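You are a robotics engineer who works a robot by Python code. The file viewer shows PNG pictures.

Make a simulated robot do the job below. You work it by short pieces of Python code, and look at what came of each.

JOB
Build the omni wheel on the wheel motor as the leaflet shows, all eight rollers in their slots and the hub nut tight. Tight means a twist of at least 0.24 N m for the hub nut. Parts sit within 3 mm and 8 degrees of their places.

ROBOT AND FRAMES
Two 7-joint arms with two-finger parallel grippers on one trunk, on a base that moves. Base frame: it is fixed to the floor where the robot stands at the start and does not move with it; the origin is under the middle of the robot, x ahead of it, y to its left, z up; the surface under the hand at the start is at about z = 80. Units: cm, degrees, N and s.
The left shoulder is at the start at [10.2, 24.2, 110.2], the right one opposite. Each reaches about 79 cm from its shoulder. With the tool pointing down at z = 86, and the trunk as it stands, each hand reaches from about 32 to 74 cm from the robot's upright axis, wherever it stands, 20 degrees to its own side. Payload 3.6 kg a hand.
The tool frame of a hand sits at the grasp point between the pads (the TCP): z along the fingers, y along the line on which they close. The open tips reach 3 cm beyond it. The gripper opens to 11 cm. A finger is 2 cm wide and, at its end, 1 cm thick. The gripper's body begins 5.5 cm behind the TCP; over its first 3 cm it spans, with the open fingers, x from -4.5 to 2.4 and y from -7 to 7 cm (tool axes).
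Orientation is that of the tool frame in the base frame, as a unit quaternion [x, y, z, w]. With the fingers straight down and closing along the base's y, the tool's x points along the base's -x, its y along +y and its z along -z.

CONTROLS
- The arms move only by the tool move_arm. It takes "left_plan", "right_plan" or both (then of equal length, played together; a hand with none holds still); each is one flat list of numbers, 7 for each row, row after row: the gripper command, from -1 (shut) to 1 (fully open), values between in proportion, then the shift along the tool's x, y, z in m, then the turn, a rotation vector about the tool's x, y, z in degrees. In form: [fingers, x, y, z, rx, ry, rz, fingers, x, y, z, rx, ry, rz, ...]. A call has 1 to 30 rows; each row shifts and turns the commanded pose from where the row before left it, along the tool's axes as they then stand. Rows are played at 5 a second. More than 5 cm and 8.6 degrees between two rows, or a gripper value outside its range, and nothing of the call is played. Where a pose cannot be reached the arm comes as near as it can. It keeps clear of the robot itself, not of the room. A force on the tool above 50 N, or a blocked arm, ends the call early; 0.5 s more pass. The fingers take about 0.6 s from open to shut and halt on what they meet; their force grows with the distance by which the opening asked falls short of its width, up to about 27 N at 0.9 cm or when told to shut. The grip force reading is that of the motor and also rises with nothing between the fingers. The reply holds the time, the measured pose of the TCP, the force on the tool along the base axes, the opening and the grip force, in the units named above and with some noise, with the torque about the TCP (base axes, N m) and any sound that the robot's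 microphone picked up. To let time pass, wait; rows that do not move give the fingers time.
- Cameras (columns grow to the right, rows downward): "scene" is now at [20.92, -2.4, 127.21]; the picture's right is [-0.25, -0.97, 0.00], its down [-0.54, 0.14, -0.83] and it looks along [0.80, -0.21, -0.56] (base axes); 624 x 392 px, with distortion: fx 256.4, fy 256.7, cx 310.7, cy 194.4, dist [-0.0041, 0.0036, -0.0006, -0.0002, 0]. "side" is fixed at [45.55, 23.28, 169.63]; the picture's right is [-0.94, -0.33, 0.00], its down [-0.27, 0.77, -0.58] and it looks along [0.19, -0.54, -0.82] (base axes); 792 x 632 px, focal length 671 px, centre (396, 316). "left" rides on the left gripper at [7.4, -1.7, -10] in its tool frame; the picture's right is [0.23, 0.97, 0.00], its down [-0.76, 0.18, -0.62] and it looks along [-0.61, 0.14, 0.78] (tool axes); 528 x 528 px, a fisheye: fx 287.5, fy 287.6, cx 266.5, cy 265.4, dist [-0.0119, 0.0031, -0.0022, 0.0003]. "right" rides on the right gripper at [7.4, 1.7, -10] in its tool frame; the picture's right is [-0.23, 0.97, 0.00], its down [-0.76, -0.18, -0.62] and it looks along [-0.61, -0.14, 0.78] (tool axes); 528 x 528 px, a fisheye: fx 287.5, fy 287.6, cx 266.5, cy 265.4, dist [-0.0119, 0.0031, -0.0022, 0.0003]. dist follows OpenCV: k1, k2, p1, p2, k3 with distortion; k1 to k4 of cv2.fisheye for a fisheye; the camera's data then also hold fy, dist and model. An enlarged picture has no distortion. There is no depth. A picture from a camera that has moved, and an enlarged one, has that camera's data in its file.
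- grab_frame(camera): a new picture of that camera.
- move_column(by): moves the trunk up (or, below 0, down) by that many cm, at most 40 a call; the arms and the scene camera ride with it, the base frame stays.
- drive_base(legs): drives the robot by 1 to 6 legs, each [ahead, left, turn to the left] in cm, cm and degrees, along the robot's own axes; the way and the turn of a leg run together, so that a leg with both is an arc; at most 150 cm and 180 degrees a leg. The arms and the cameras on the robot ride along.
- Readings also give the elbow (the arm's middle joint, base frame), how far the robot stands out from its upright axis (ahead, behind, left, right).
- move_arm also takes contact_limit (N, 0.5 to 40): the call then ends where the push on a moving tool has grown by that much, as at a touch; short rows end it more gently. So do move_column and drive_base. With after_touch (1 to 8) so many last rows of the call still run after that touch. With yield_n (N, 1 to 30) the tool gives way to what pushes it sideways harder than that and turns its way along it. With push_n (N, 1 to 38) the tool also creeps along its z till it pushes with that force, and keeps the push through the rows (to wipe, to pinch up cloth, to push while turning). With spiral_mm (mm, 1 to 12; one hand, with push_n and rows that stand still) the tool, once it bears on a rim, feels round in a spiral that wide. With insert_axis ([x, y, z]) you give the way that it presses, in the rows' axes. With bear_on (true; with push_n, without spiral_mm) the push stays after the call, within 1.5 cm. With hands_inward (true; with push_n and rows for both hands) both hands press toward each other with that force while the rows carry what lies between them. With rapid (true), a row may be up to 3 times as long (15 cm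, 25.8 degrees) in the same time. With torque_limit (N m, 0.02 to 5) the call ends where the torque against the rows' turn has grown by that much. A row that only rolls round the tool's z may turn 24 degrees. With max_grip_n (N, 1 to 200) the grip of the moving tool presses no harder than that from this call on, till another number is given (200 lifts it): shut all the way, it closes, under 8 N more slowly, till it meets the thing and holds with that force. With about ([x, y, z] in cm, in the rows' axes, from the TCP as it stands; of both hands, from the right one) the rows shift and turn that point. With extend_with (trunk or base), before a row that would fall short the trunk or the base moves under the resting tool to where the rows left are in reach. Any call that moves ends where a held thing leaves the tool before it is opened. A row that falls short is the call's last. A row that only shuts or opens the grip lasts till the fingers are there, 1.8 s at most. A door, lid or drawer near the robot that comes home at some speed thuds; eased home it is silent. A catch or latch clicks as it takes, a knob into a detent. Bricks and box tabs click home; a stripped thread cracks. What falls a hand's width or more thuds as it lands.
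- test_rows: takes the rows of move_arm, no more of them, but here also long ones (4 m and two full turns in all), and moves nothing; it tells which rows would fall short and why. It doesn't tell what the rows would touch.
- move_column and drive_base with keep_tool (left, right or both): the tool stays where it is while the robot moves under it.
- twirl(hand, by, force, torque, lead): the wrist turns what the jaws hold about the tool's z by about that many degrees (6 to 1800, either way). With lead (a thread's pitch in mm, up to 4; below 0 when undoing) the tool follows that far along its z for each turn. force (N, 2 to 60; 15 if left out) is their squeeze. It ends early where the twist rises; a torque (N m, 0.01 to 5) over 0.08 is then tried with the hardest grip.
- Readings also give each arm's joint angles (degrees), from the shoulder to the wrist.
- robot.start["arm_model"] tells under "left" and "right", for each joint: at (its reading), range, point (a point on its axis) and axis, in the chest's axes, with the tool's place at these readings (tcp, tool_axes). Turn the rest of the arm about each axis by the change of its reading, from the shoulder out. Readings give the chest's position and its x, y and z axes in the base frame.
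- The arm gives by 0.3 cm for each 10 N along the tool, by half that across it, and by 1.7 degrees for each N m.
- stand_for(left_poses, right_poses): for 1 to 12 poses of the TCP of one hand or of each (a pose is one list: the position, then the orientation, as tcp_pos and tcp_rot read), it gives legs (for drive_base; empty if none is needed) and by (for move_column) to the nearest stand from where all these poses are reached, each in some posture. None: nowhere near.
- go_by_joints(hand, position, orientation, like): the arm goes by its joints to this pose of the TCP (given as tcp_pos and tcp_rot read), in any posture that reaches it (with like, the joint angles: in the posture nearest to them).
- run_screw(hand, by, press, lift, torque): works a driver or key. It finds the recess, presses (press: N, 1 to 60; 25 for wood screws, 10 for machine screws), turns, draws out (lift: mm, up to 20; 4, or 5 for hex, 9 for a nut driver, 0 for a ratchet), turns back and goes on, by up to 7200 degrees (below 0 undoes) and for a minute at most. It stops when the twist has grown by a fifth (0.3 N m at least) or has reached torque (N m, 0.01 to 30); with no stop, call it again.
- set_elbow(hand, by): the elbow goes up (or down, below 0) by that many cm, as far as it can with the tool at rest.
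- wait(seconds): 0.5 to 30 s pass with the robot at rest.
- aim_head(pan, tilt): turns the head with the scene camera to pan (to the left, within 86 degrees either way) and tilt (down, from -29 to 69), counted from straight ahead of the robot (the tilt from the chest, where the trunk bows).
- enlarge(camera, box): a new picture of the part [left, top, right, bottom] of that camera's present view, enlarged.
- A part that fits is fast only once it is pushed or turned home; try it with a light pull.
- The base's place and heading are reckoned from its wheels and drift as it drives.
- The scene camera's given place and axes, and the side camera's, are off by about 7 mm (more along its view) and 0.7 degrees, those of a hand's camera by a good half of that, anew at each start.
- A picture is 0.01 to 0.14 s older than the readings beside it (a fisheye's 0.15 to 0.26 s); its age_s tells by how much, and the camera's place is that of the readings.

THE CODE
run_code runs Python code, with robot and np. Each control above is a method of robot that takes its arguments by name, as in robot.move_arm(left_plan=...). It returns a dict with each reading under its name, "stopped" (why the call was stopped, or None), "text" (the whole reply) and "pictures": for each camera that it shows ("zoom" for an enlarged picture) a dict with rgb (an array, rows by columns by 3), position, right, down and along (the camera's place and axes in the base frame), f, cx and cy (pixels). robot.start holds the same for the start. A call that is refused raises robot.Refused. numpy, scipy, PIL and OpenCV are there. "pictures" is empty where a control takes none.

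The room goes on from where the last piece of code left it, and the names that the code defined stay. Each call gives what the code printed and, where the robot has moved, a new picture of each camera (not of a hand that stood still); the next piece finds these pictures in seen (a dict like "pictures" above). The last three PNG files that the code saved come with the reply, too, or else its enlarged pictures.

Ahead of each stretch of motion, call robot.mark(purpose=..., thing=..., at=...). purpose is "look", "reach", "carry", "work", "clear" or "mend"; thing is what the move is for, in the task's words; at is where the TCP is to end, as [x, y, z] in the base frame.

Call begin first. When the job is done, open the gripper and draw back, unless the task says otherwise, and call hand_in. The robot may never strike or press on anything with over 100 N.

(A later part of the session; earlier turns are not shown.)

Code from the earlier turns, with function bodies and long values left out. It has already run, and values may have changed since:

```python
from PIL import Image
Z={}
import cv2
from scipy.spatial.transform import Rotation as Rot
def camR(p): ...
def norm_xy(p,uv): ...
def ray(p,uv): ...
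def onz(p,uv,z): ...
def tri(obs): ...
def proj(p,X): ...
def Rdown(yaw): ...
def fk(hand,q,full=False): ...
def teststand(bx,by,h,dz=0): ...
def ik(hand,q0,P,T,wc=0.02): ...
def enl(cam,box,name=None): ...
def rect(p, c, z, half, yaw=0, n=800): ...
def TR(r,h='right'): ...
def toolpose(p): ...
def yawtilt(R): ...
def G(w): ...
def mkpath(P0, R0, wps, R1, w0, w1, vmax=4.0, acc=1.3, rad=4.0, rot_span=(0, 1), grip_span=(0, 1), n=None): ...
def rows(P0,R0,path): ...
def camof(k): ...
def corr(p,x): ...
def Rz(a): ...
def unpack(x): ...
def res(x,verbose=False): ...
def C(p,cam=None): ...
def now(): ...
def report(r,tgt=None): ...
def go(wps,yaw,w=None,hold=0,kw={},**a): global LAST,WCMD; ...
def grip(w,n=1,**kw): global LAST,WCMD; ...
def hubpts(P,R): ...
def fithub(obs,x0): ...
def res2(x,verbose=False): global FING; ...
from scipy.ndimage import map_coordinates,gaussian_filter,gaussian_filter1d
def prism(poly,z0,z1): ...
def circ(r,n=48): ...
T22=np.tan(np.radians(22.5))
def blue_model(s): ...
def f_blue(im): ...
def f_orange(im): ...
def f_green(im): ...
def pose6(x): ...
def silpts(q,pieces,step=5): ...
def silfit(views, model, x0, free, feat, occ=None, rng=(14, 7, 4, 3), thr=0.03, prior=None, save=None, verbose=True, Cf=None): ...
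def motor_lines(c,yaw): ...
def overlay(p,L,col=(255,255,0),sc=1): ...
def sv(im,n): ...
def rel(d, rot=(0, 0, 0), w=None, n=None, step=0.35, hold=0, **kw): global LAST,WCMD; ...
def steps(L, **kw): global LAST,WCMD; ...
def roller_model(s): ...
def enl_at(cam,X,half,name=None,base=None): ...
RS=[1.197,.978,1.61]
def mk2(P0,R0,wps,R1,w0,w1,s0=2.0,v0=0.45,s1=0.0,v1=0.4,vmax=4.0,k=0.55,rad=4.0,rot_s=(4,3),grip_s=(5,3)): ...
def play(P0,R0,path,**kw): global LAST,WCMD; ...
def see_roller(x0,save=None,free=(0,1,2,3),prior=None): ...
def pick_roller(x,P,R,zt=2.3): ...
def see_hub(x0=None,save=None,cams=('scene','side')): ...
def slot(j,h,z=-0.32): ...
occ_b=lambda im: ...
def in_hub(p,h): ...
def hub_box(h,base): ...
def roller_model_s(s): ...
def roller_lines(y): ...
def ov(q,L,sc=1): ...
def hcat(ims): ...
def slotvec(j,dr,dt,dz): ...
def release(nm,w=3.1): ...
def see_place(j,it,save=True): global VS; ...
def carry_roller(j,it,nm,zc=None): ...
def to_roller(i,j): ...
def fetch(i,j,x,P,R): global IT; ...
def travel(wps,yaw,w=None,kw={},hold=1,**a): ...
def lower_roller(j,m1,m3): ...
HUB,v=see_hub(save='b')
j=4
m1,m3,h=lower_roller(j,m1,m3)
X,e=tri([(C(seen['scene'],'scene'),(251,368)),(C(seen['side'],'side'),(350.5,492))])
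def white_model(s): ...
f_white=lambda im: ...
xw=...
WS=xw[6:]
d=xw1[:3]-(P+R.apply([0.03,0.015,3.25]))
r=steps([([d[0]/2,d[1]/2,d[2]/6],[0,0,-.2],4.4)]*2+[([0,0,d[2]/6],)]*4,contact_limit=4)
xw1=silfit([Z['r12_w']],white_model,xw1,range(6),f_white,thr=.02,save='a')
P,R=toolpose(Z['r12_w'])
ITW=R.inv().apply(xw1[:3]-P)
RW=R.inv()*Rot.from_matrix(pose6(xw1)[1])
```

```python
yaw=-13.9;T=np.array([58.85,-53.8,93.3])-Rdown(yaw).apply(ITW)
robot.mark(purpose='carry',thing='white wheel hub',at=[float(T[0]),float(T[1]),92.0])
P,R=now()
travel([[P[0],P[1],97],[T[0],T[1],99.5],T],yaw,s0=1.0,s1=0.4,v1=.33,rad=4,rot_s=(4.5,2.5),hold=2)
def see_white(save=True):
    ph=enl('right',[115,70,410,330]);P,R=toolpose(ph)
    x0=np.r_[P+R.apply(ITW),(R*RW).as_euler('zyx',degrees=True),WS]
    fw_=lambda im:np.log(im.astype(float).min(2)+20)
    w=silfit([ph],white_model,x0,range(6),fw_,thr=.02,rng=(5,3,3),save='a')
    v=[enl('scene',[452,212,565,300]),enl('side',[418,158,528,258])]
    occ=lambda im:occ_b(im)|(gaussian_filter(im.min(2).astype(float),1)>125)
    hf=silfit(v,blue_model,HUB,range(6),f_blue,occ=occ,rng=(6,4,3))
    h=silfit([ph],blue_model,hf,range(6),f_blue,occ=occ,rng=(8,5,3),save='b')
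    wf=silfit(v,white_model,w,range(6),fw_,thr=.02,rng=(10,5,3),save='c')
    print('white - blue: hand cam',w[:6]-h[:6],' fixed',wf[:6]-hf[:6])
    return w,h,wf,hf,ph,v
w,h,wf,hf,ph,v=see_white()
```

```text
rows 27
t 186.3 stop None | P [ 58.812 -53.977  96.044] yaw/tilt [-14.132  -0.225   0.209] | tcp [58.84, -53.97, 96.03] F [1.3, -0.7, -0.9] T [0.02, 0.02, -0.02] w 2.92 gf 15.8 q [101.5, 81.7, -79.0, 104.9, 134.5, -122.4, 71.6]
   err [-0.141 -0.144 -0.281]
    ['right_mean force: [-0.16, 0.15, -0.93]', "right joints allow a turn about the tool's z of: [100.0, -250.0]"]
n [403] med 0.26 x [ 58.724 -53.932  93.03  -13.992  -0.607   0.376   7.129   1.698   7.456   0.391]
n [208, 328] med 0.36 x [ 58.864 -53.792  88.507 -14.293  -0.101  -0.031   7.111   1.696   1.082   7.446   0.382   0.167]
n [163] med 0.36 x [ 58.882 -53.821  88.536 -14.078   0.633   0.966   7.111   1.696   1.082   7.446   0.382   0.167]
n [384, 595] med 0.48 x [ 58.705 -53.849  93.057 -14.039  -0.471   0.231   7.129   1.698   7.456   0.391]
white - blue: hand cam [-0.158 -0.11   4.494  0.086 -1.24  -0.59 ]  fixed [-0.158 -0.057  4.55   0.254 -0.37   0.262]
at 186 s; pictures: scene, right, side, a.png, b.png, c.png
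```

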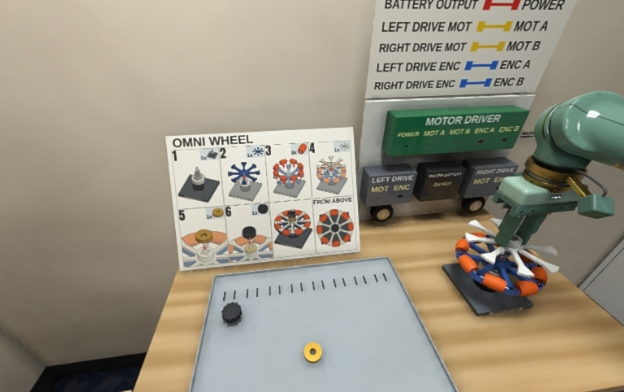

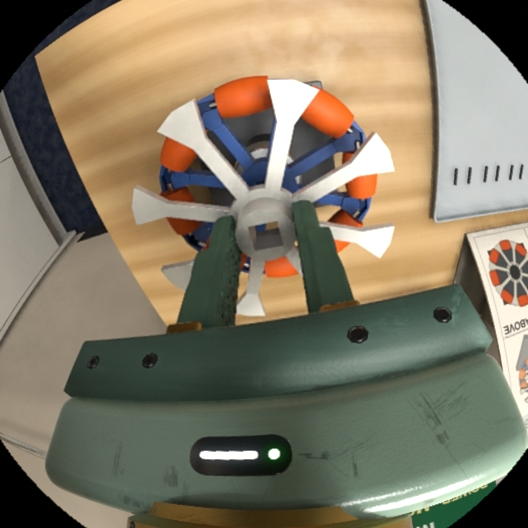

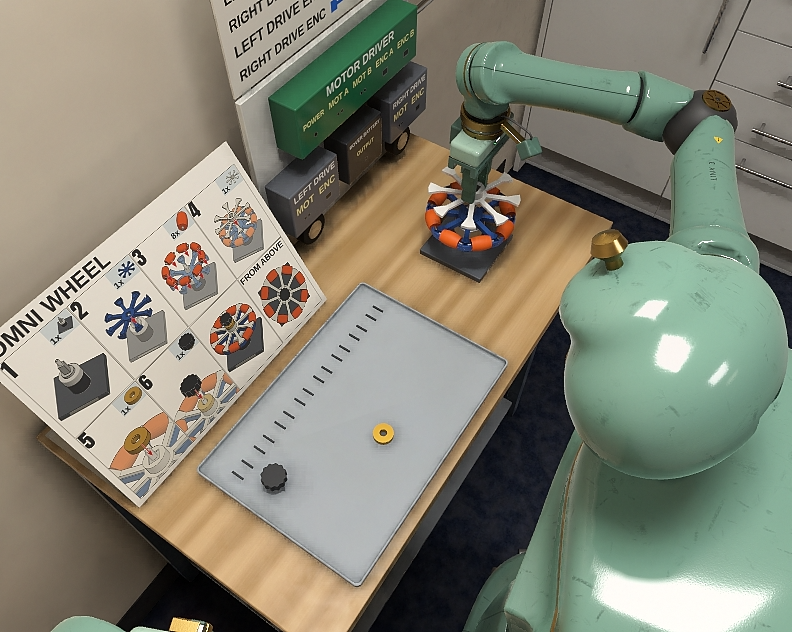

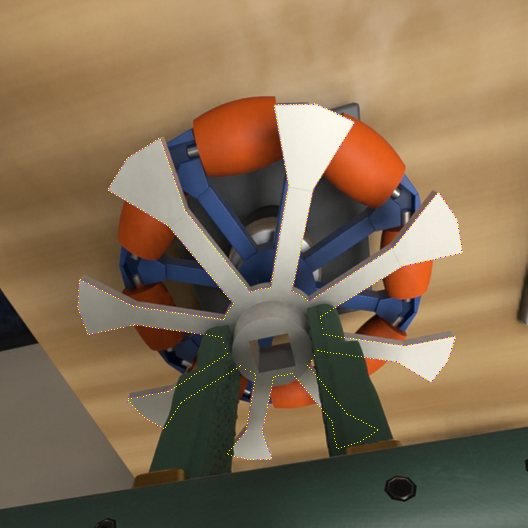

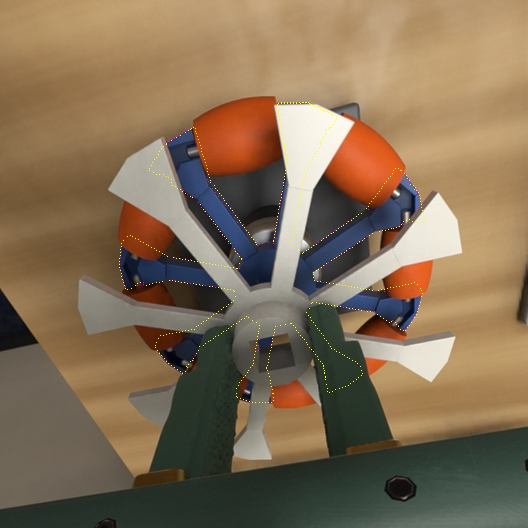

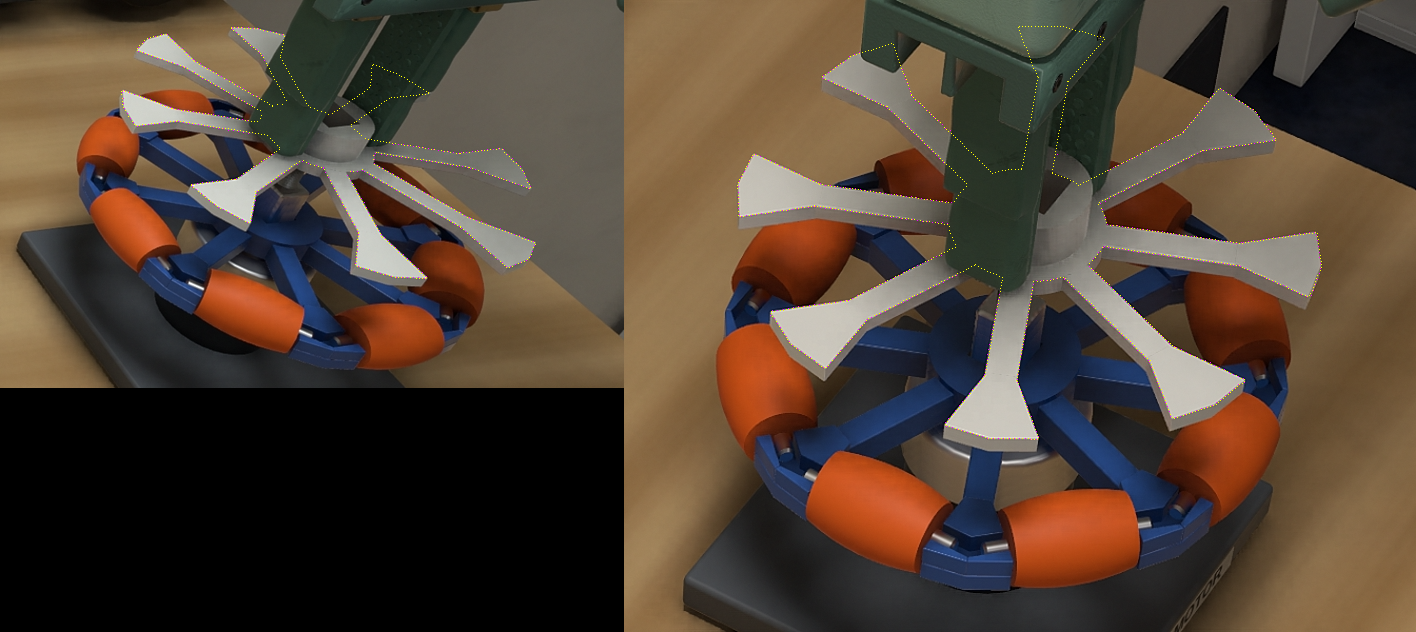

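```python
steps([([.08,.03,-.25],[-.12,.17,-.12])]*2+[([0,0,-.34],)]*5+[([0,0,0],)],contact_limit=3)
HUB=hf.copy()
w,h,wf,hf,ph,v=see_white()
Z['r13']=enl('right',[222,190,312,280],'b')
```

```text
t 188.2 stop None | P [ 59.023 -53.996  93.718] yaw/tilt [-14.136  -0.175   0.213] | tcp [58.94, -53.98, 93.83] F [0.4, 0.5, -0.8] T [0.0, 0.02, -0.01] w 2.92 gf 16.0 q [98.3, 81.9, -79.6, 105.2, 130.1, -117.1, 68.6]
   err [ 0.051 -0.08  -0.126]
    ["right joints allow a turn about the tool's z of: [100.0, -240.0]"]
n [409] med 0.48 x [ 58.931 -53.954  90.703 -14.024  -0.575   0.391   7.129   1.698   7.456   0.391]
n [184, 279] med 0.5 x [ 58.866 -53.789  88.493 -14.253  -0.045   0.065   7.111   1.696   1.082   7.446   0.382   0.167]
n [131] med 0.31 x [ 58.991 -53.908  88.353 -14.221   0.387   0.31    7.111   1.696   1.082   7.446   0.382   0.167]
n [375, 585] med 0.48 x [ 58.848 -53.763  90.831 -14.062  -0.431   0.207   7.129   1.698   7.456   0.391]
white - blue: hand cam [-0.06  -0.046  2.35   0.197 -0.962  0.081]  fixed [-0.017  0.025  2.338  0.191 -0.386  0.142]
at 188 s; pictures: scene, right, side, a.png, c.png, b.png
```

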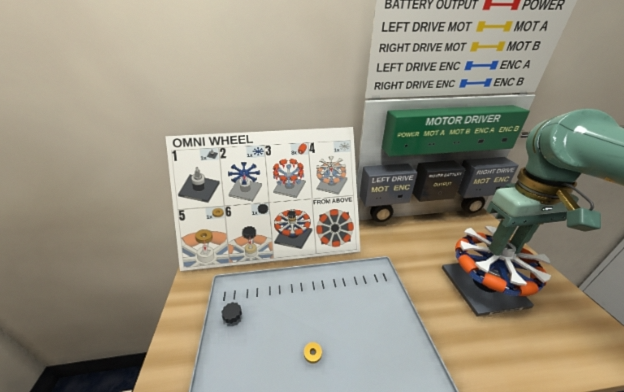

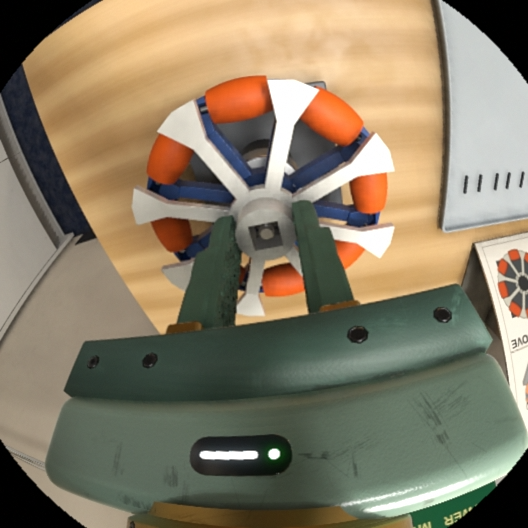

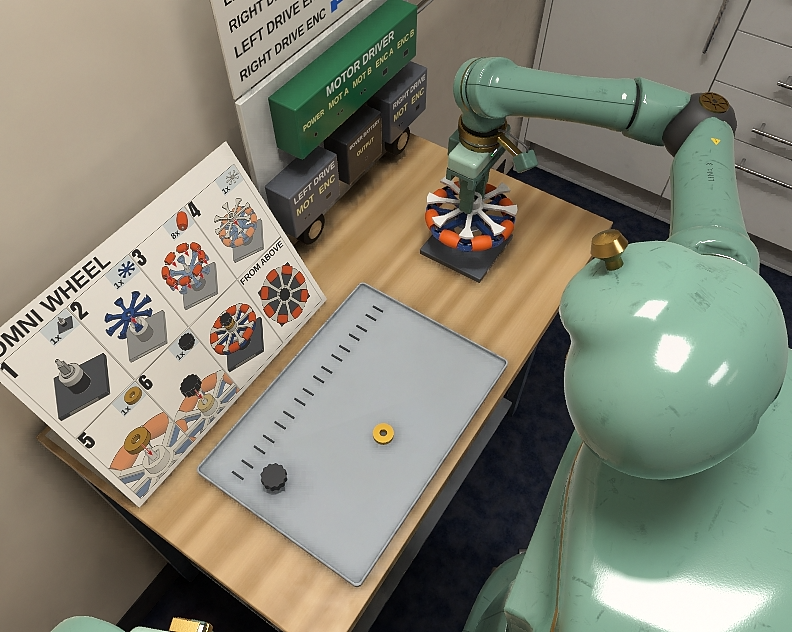

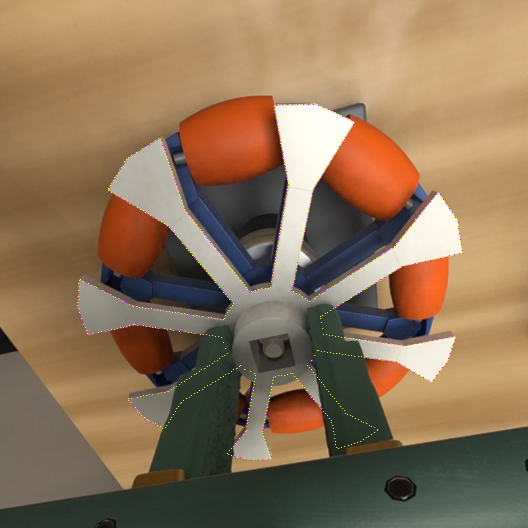

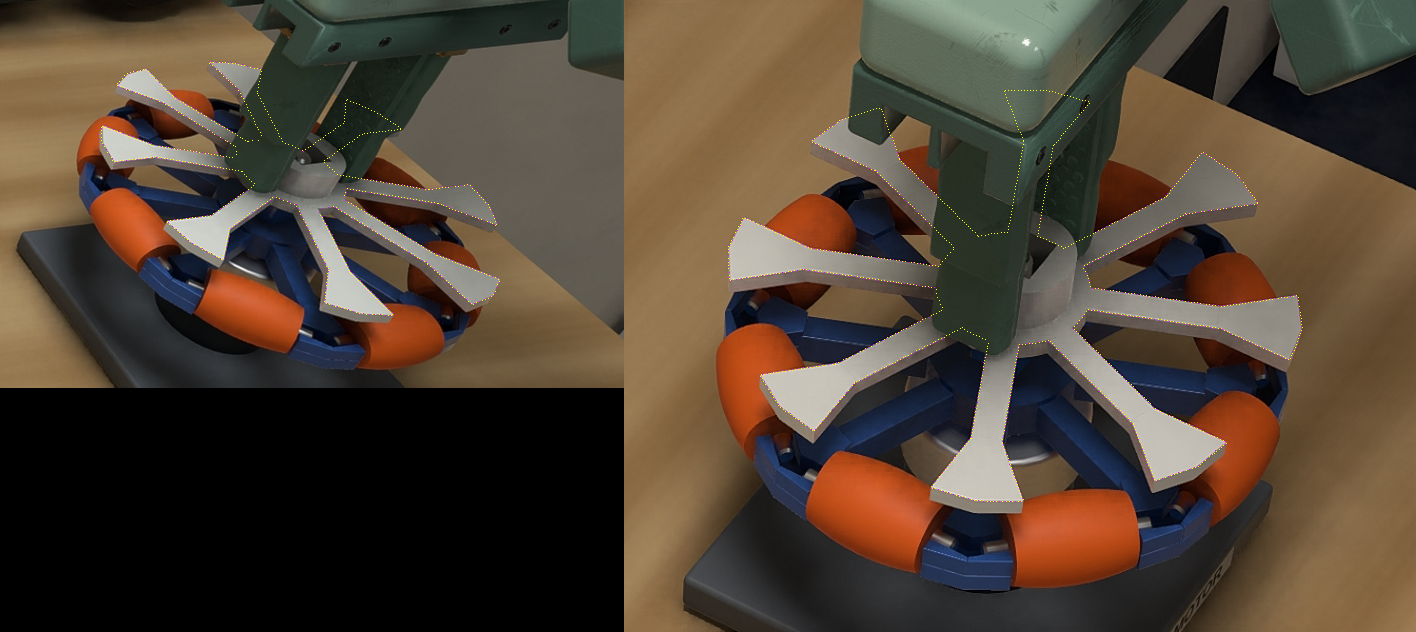

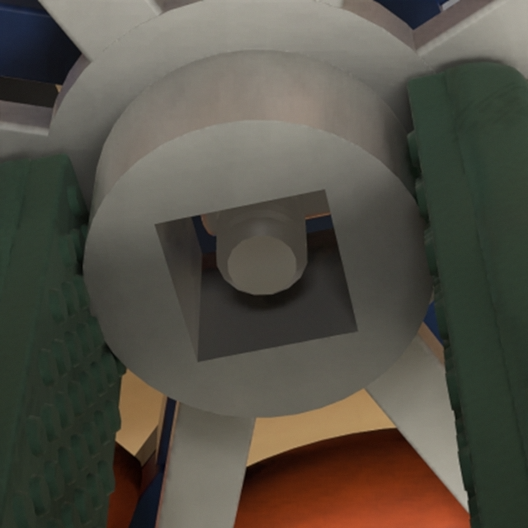

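```python
steps([([.02,0,-.15],[-.05,.15,-.15])]+[([0,0,-.17],)]*11,contact_limit=4)
w,h,wf,hf,ph,v=see_white()
```

```text
t 190.8 stop stopped in row 11 (right hand): the force on the tool changed by as much as was asked; the commanded pose now lies on the row's line, as far along as the tool got | P [ 59.05  -53.832  92.489] yaw/tilt [-14.478   0.24   -0.106] | tcp [58.83, -53.81, 92.46] F [-0.4, 1.3, -0.2] T [-0.02, -0.05, -0.01] w 2.92 gf 15.9 q [96.5, 81.8, -80.0, 105.3, 127.8, -114.6, 67.7]
   err [0.007 0.164 0.791]
    ["right joints allow a turn about the tool's z of: [100.0, -240.0]", "stopped in row 11 (right hand): the force on the tool changed by as much as was asked; the commanded pose now lies on the row's line, as far along as the tool got"]
n [421] med 0.46 x [ 58.942 -53.805  89.473 -14.349  -0.512  -0.124   7.129   1.698   7.456   0.391]
n [131, 165] med 0.57 x [ 58.875 -53.911  88.461 -14.233   1.304   0.966   7.111   1.696   1.082   7.446   0.382   0.167]
n [87] med 0.38 x [ 58.759 -53.72   89.065 -13.211   0.165   3.363   7.111   1.696   1.082   7.446   0.382   0.167]
n [368, 580] med 0.48 x [ 58.841 -53.732  89.495 -14.327  -0.477  -0.174   7.129   1.698   7.456   0.391]
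white - blue: hand cam [ 0.183 -0.085  0.408 -1.139 -0.677 -3.488]  fixed [-0.034  0.179  1.035 -0.094 -1.781 -1.14 ]
at 191 s; pictures: scene, right, side, a.png, b.png, c.png
```

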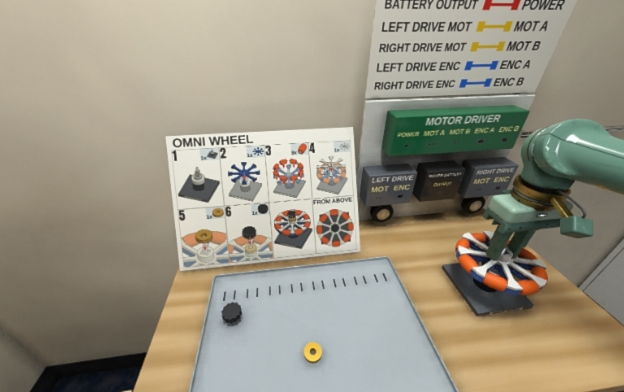

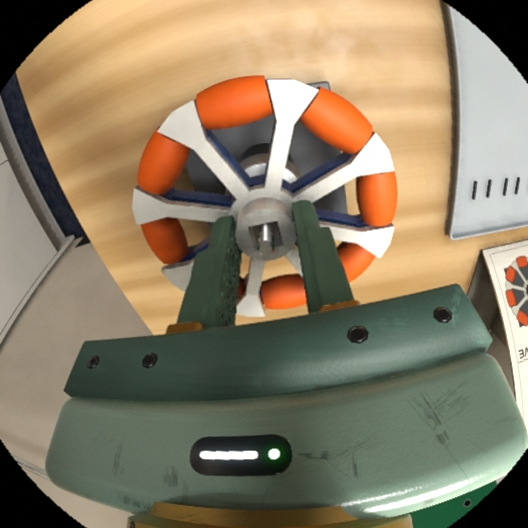

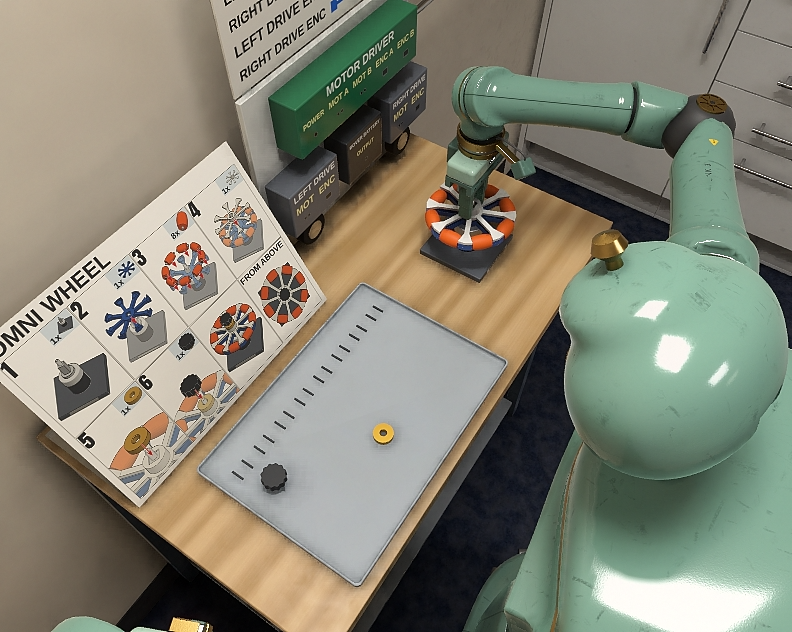

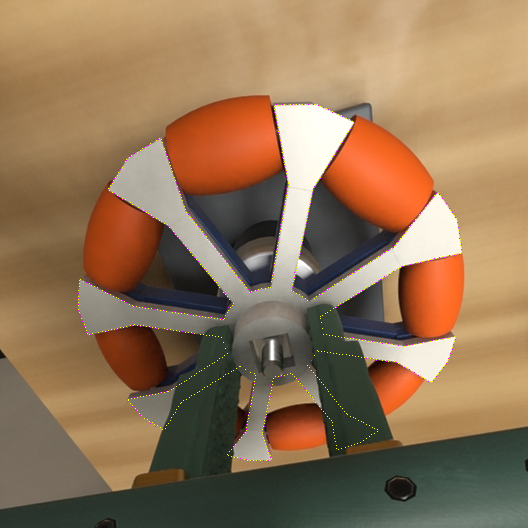

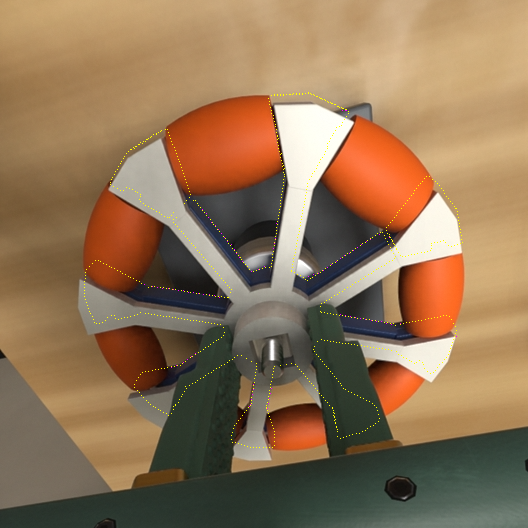

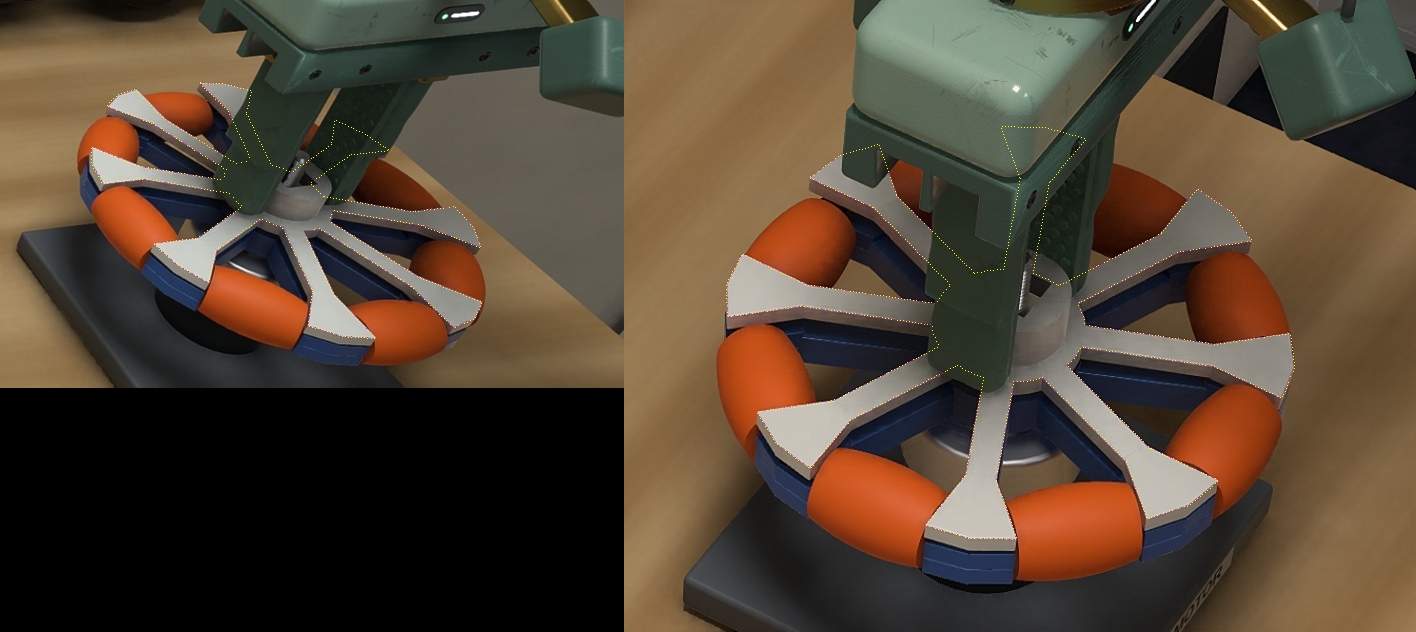

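```python
a=enl('scene',[455,228,505,262],'a');b_=enl('side',[422,175,472,215],'b');c=enl('right',[200,250,330,330],'c')
```

```text
at 191 s; pictures: a.png, b.png, c.png
```

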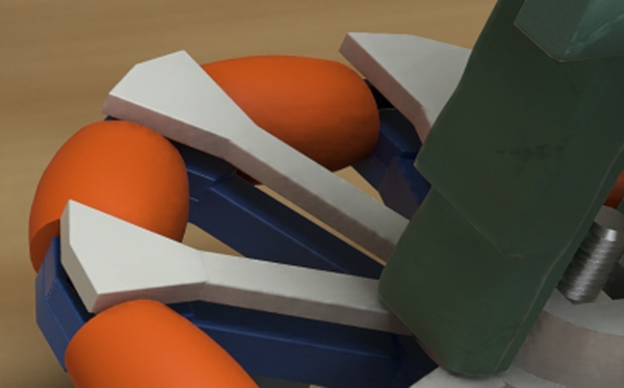

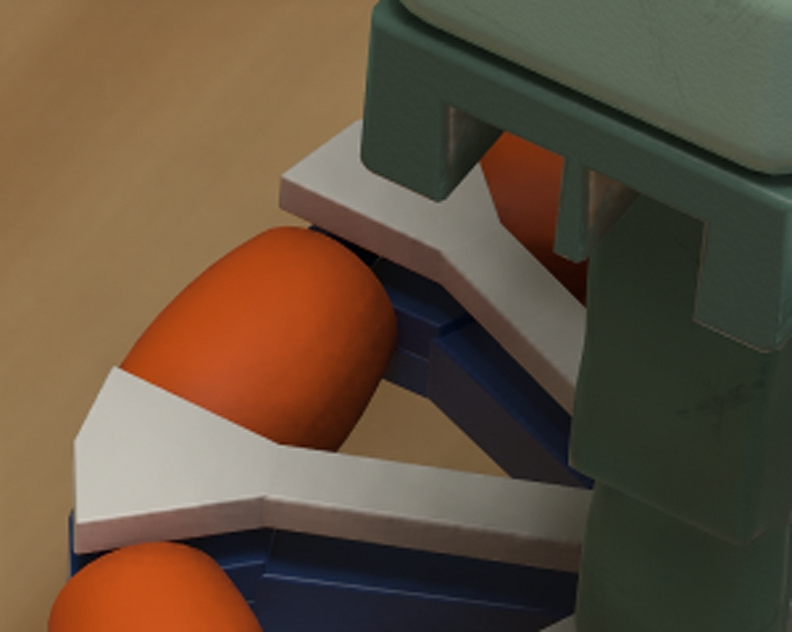

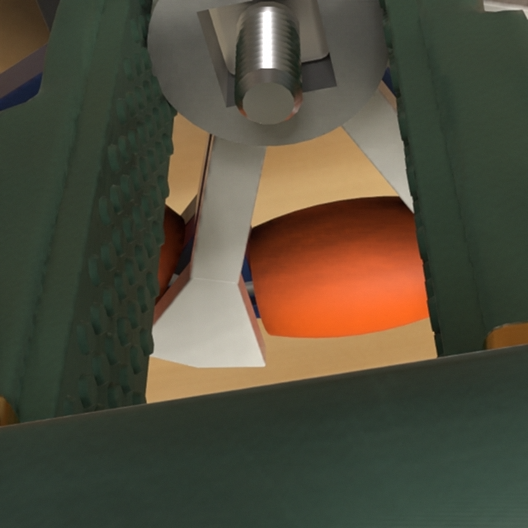

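```python
import glob,os
fs=sorted(glob.glob('*_zoom.png'));print(fs[-14:]);print(Image.open(fs[-1]).info)
fw_=lambda im:np.log(im.astype(float).min(2)+20)
occ_w=lambda im:f_green(im)|((gaussian_filter(f_orange(im),1)<0.0)&(gaussian_filter(f_blue(im),1)>-.2)&(gaussian_filter(im.min(2).astype(float),1)>110))
P,R=now();base=robot.grab_frame(camera='right')['pictures']['right']
ims=[]
for k in range(8):
    X=w[:3]+Rz(w[3]+22.5+45*k)@[6.5,0,-.3]
    p=enl_at('right',X,2.4,base=base);q=in_hub(p,w)
    c=Rz(22.5+45*k)@[6.5,0,0];im=rect(q,c,-.35,2.0,22.5+45*k,400)
    cv2.putText(im,f'{k+1}|{k}',(160,30),0,1,(0,255,255),2);ims.append(im)
sv(np.vstack([np.hstack(ims[:4]),np.hstack(ims[4:])]),'a')
```

```text
[]
Traceback (most recent call last):
  File "code66", line 3, in <module>
    fs=sorted(glob.glob('*_zoom.png'));print(fs[-14:]);print(Image.open(fs[-1]).info)
                                                                        ~~^^^^
IndexError: list index out of range
at 191 s; pictures: none, as the robot has not moved
```

```python
fw_=lambda im:np.log(im.astype(float).min(2)+20)
base=robot.grab_frame(camera='right')['pictures']['right']
ims=[]
for k in range(8):
    X=w[:3]+Rz(w[3]+22.5+45*k)@[6.5,0,-.3]
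    p=enl_at('right',X,2.6,base=base);q=in_hub(p,w)
    c=Rz(22.5+45*k)@[6.5,0,0];im=rect(q,c,-.35,2.0,22.5+45*k,400)
    cv2.putText(im,f'{(k+1)%8}|{k}',(160,30),0,1,(0,255,255),2);ims.append(im)
sv(np.vstack([np.hstack(ims[:4]),np.hstack(ims[4:])]),'a')
def white_mask(q):
    m=np.zeros(q['rgb'].shape[:2],np.uint8)
    for V in white_model(WS):
        uv=proj(q,np.vstack([V,V-[0,0,.43]]));cv2.fillConvexPoly(m,cv2.convexHull(uv.astype(np.float32)).astype(np.int32),1)
    return m>0
vs=[in_hub(ph,w)]+[in_hub(vv,silfit([vv],white_model,wf,[0,1],fw_,thr=.02,rng=(4,3),verbose=False)) for vv in v]
MK={id(q['rgb']):white_mask(q) for q in vs}
def roller_t(s): return [V[:,[1,0,2]] for V in roller_model(RS)]
for j in range(8):
    y=silfit(vs,roller_t,[*(Rz(45*j)@[6.43,0,-1.25]),45*j,0,0],[0,1,2],f_orange,occ=lambda im:f_green(im)|MK[id(im)],rng=(6,3,2,2),Cf=lambda q:q,verbose=False)
    print(j,Rz(45*j).T@y[:3])
```

```text
0 [ 6.464 -0.029 -1.414]
1 [ 6.395  0.033 -1.236]
2 [ 6.424  0.053 -1.024]
3 [ 6.375  0.023 -0.919]
4 [ 6.375 -0.04  -0.915]
5 [ 6.429  0.065 -1.208]
6 [ 6.432 -0.047 -1.305]
7 [ 6.458  0.103 -1.456]
at 191 s; pictures: a.png
```

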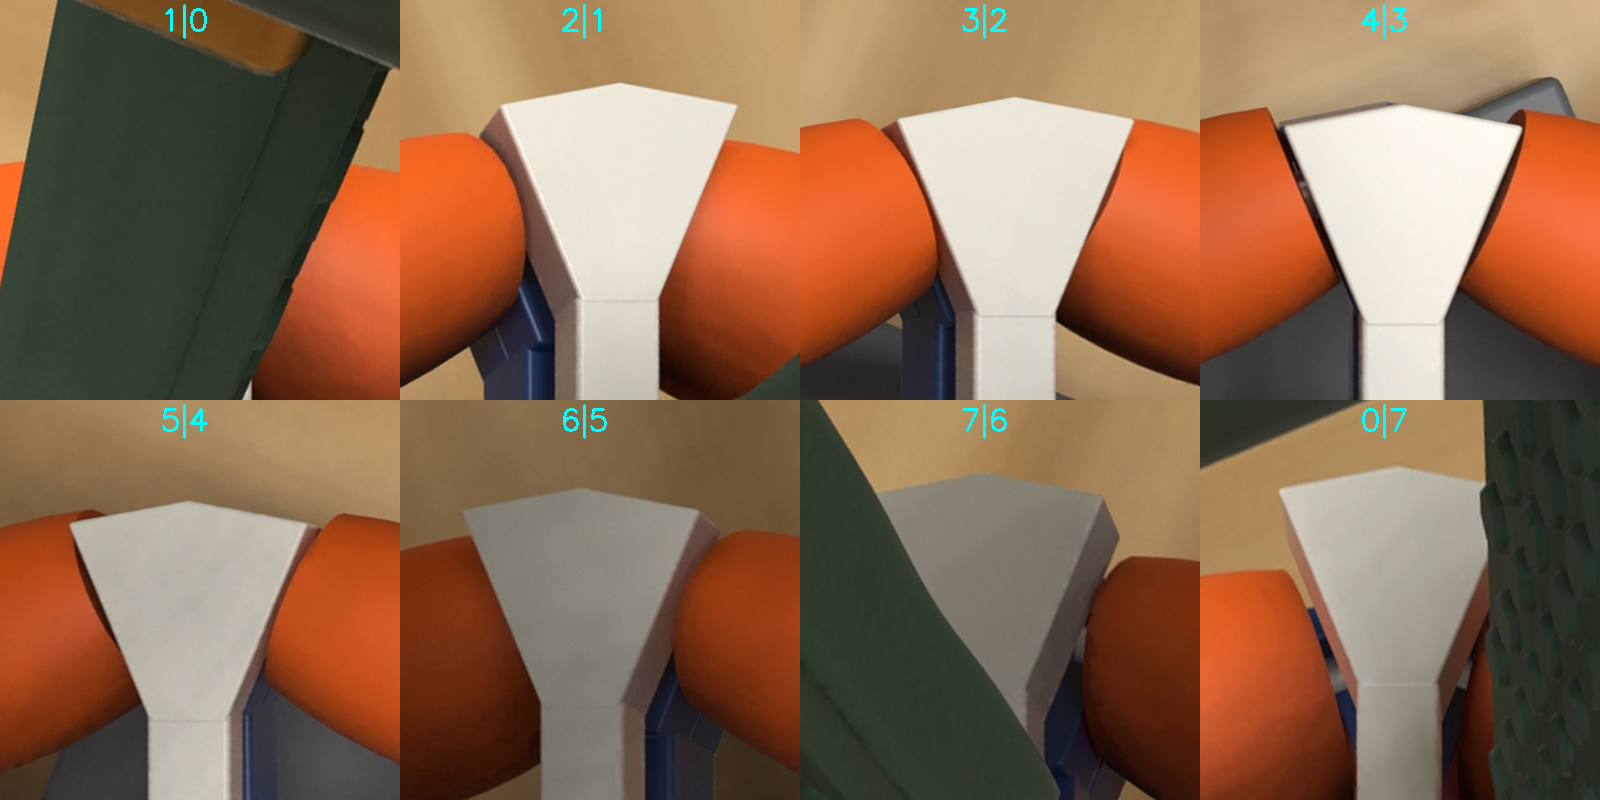

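```python
robot.mark(purpose='mend',thing='white wheel hub',at=[58.95,-53.85,91.95])
steps([([0,0,.17],),([0,0,.17],),([.02,-.01,0],[0,0,.4]),([0,0,0],)])
def see_rollers(z0):
    global MK
    w,h,wf,hf,ph,v=see_white()
    vs=[in_hub(ph,w)]+[in_hub(vv,silfit([vv],white_model,wf,[0,1],fw_,thr=.02,rng=(4,3),verbose=False)) for vv in v]
    vs.append(in_hub(enl('right',[205,240,315,330],'b'),w))
    MK={id(q['rgb']):white_mask(q) for q in vs};out=[]
    for j in range(8):
        y=silfit(vs,roller_t,[*(Rz(45*j)@[6.43,0,z0]),45*j,0,0],[0,1,2],f_orange,occ=lambda im:f_green(im)|MK[id(im)],rng=(8,4,2,2),Cf=lambda q:q,verbose=False)
        out.append(Rz(45*j).T@y[:3]);print(j,out[-1])
    return np.array(out),w,wf
o,w,wf=see_rollers(-1.55)
```

```text
t 191.7 stop None | P [ 58.936 -54.009  92.92 ] yaw/tilt [-13.912   0.287   0.103] | tcp [58.88, -53.98, 92.69] F [0.4, 0.9, -1.1] T [-0.01, -0.01, -0.01] w 2.92 gf 16.0 q [96.8, 81.7, -79.7, 105.1, 128.7, -115.6, 67.5]
   err [-0.134 -0.167  0.092]
    ["right joints allow a turn about the tool's z of: [100.0, -240.0]"]
n [418] med 0.29 x [ 58.827 -53.972  89.905 -13.781  -0.476   0.085   7.129   1.698   7.456   0.391]
n [158, 260] med 0.58 x [ 58.859 -53.866  88.406 -14.62    0.051  -0.056   7.111   1.696   1.082   7.446   0.382   0.167]
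n [82] med 0.29 x [ 58.735 -53.877  88.988 -13.065  -1.769   1.575   7.111   1.696   1.082   7.446   0.382   0.167]
n [369, 584] med 0.48 x [ 58.83  -53.79   89.828 -13.824  -0.359  -0.02    7.129   1.698   7.456   0.391]
white - blue: hand cam [ 0.091 -0.096  0.917 -0.716  1.293 -1.49 ]  fixed [-0.029  0.076  1.422  0.796 -0.409  0.035]
0 [ 6.401  0.031 -1.459]
1 [ 6.436  0.026 -1.517]
2 [ 6.478 -0.038 -1.553]
3 [ 6.393 -0.082 -1.581]
4 [ 6.358 -0.048 -1.602]
5 [ 6.408  0.007 -1.662]
6 [ 6.497  0.09  -1.696]
7 [ 6.486  0.113 -1.632]
at 192 s; pictures: scene, right, side, a.png, c.png, b.png
```

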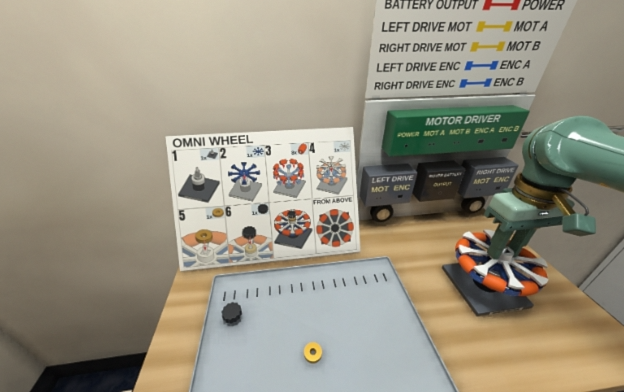

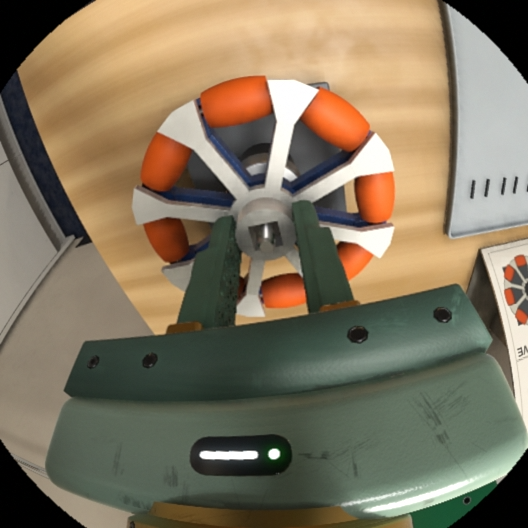

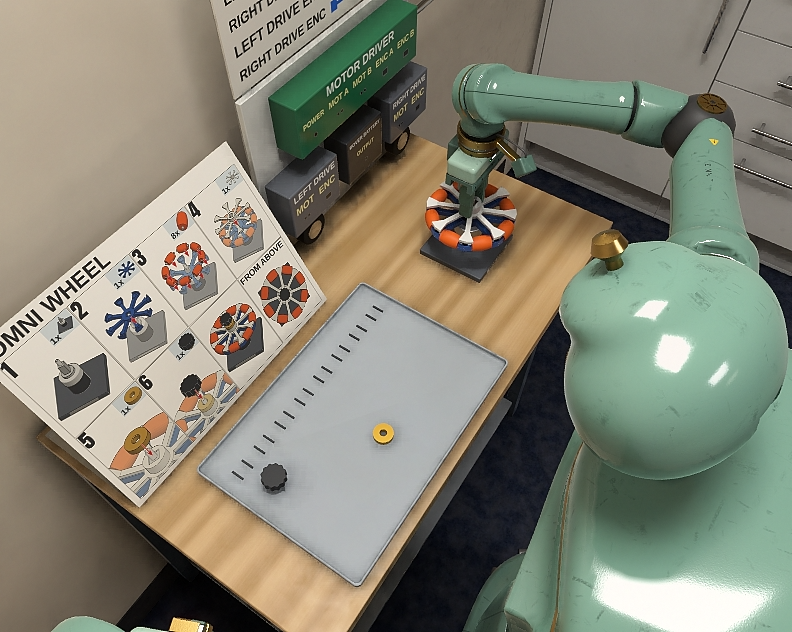

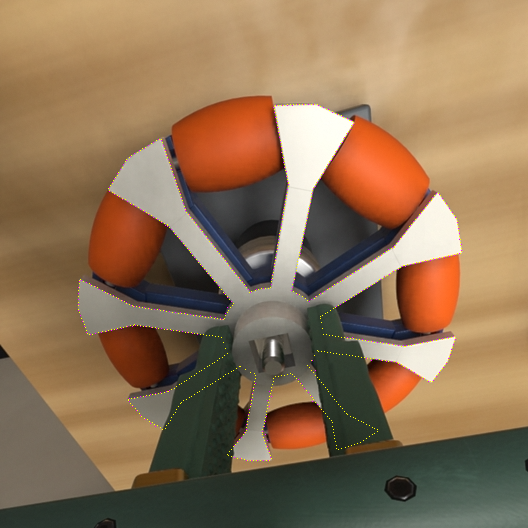

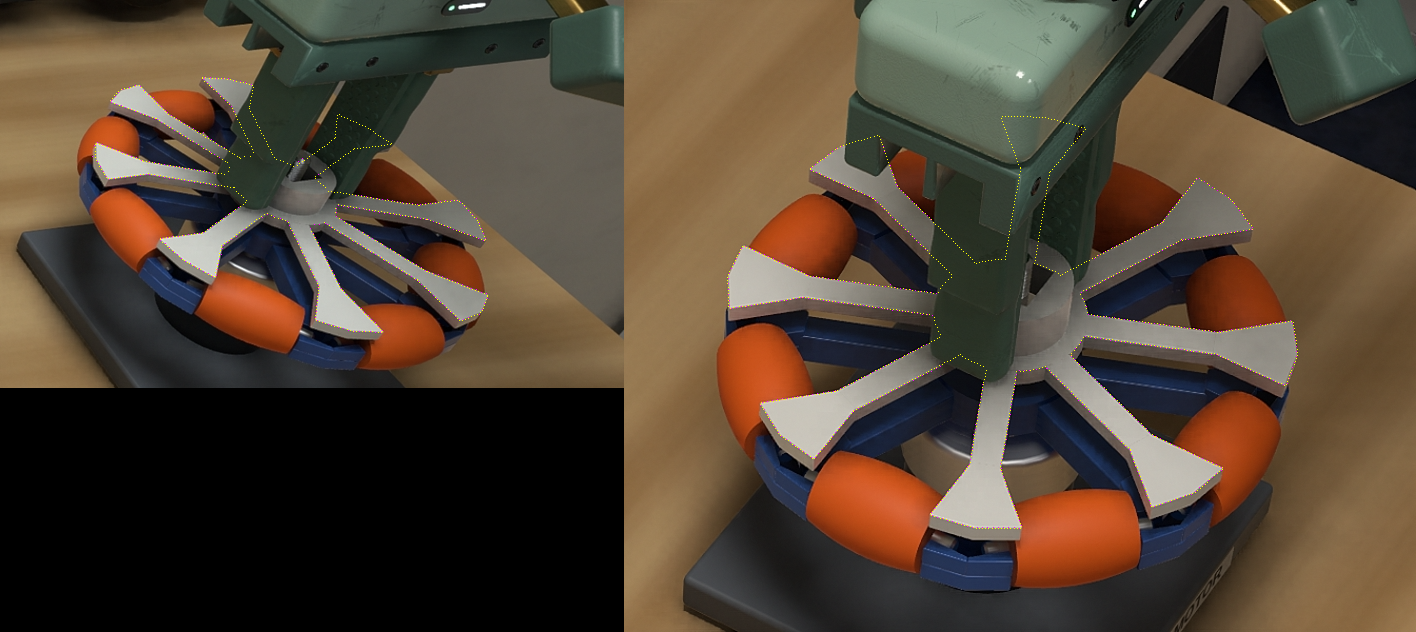

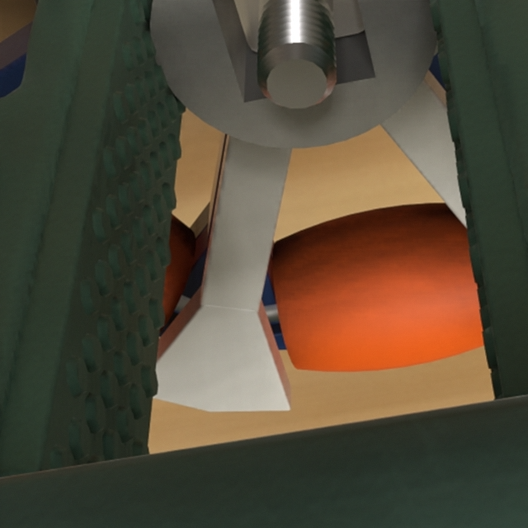

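```python
RT=roller_t(0)[0]
def ring_model(s): return [(RT+[6.43+s[8+j],s[j],0])@Rz(45*j).T for j in range(8)]
def see_ring(z0):
    global MK
    w,h,wf,hf,ph,v=see_white()
    ws=[silfit([vv],white_model,wf,[0,1],fw_,thr=.02,rng=(4,3),verbose=False) for vv in v]
    vs=[in_hub(ph,w),in_hub(enl('right',[205,240,315,330]),w)]+[in_hub(vv,w_) for vv,w_ in zip(v,ws)]
    MK={id(q['rgb']):white_mask(q) for q in vs}
    for nm,V in(('hand',vs[:2]),('fixed',vs[2:]),('all',vs)):
        y=silfit(V,ring_model,[0,0,z0,0,0,0]+[0]*16,[0,1,2,4,5]+list(range(6,22)),f_orange,occ=lambda im:f_green(im)|MK[id(im)],rng=(7,4,2,2),Cf=lambda q:q,verbose=False,prior={**{14+j:(0,.02) for j in range(8)},**{6+j:(0,.2) for j in range(8)}},save='a')
        print(nm,y[:6],'\n  t',y[6:14],'\n  dr',y[14:])
    return y
y=see_ring(-1.6)
```

```text
n [418] med 0.3 x [ 58.827 -53.972  89.903 -13.776  -0.458   0.099   7.129   1.698   7.456   0.391]
n [162, 258] med 0.56 x [ 58.861 -53.873  88.4   -14.651   0.078  -0.077   7.111   1.696   1.082   7.446   0.382   0.167]
n [86] med 0.33 x [ 58.751 -53.889  88.948 -13.016  -1.853   1.681   7.111   1.696   1.082   7.446   0.382   0.167]
n [370, 583] med 0.48 x [ 58.83  -53.79   89.828 -13.822  -0.361  -0.021   7.129   1.698   7.456   0.391]
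white - blue: hand cam [ 0.076 -0.083  0.955 -0.76   1.395 -1.582]  fixed [-0.03   0.083  1.428  0.829 -0.439  0.057]
hand [ 0.054  0.022 -1.52   0.     0.147  0.138] 
  t [-0.016  0.02   0.047 -0.029 -0.032 -0.052 -0.047  0.025] 
  dr [-0.003 -0.031  0.008 -0.023 -0.017  0.001  0.002 -0.034]
fixed [ 0.044  0.02  -1.606  0.     0.426  0.138] 
  t [-0.144 -0.055 -0.008 -0.036 -0.099 -0.114  0.012 -0.098] 
  dr [-0.002 -0.065 -0.004  0.002 -0.006 -0.006  0.002 -0.004]
all [ 0.005  0.045 -1.557  0.    -0.601  0.106] 
  t [-0.03   0.028 -0.028 -0.045  0.006 -0.029  0.03   0.036] 
  dr [ 0.001 -0.024  0.006 -0.069 -0.072 -0.004  0.008 -0.008]
at 192 s; pictures: b.png, c.png
```

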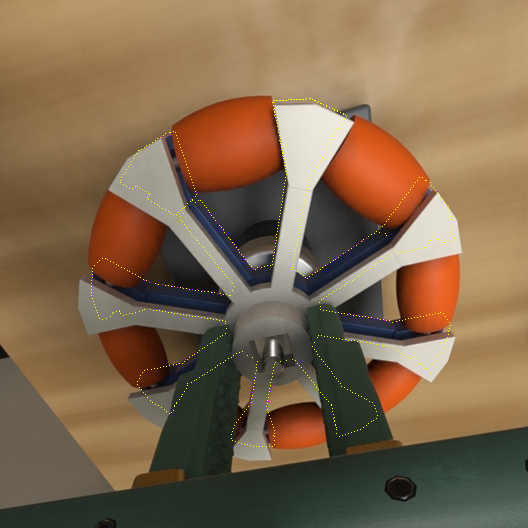

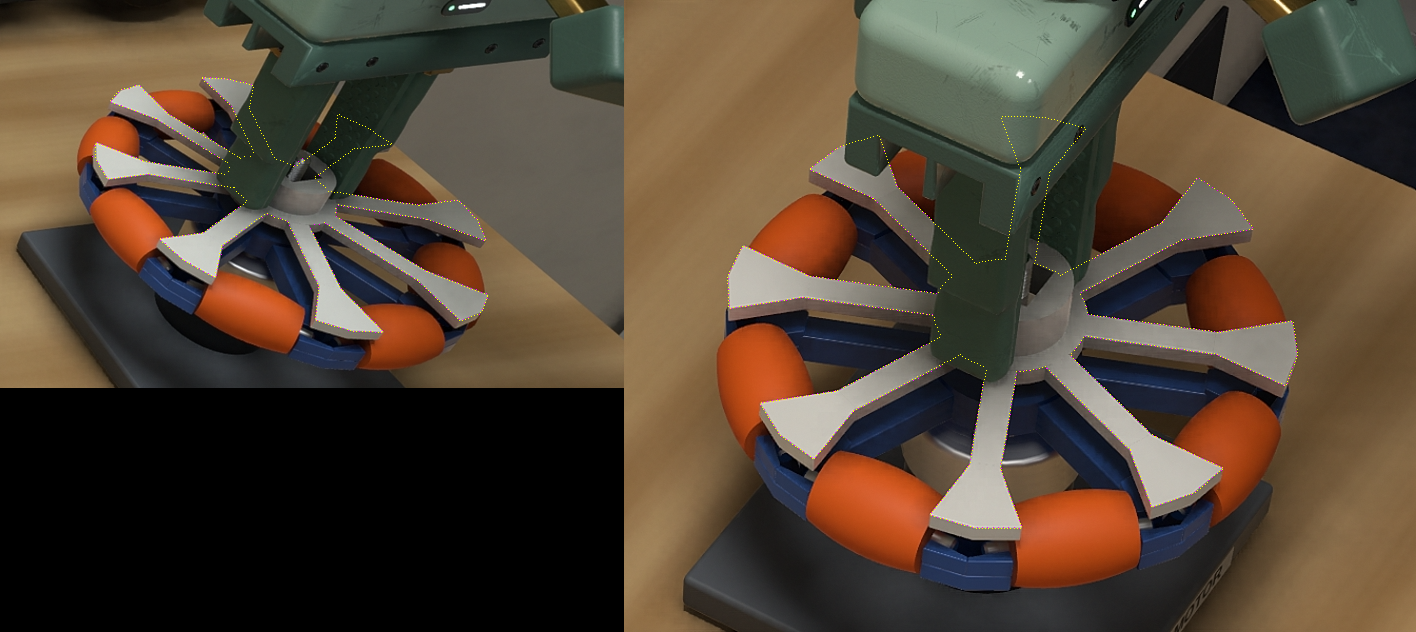

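```python
robot.mark(purpose='carry',thing='white wheel hub',at=[58.98,-53.83,91.95])
d=Rz(-14)@[.06,.02,0]
steps([(d+[0,0,-.04],[0,0,-.25])]+[([0,0,-.08],)]*4+[([0,0,-.14],)]*5,contact_limit=6)
w,h,wf,hf,ph,v=see_white()
```

```text
t 194.4 stop stopped in row 10 (right hand): the force on the tool changed by as much as was asked; the commanded pose now lies on the row's line, as far along as the tool got | P [ 58.982 -53.82   92.045] yaw/tilt [-14.439   0.356   0.052] | tcp [58.98, -53.96, 92.15] F [-2.4, 0.7, -0.1] T [-0.01, 0.03, 0.01] w 2.92 gf 15.3 q [95.8, 81.6, -79.9, 105.1, 127.3, -113.9, 67.1]
   err [-0.017  0.184  0.185]
    ["right joints allow a turn about the tool's z of: [100.0, -240.0]", "stopped in row 10 (right hand): the force on the tool changed by as much as was asked; the commanded pose now lies on the row's line, as far along as the tool got"]
n [420] med 0.26 x [ 58.857 -53.782  89.033 -14.202  -0.026   0.03    7.129   1.698   7.456   0.391]
n [102, 170] med 0.27 x [ 58.842 -53.697  88.62  -14.29   -0.261  -0.194   7.111   1.696   1.082   7.446   0.382   0.167]
n [110] med 0.43 x [ 58.514 -53.612  89.269 -13.663  -1.99    0.637   7.111   1.696   1.082   7.446   0.382   0.167]
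n [375, 579] med 0.48 x [ 58.868 -53.731  89.071 -14.142  -0.017   0.024   7.129   1.698   7.456   0.391]
white - blue: hand cam [ 0.343 -0.17  -0.236 -0.54   1.964 -0.607]  fixed [ 0.026 -0.033  0.451  0.148  0.244  0.219]
at 194 s; pictures: scene, right, side, a.png, b.png, c.png
```

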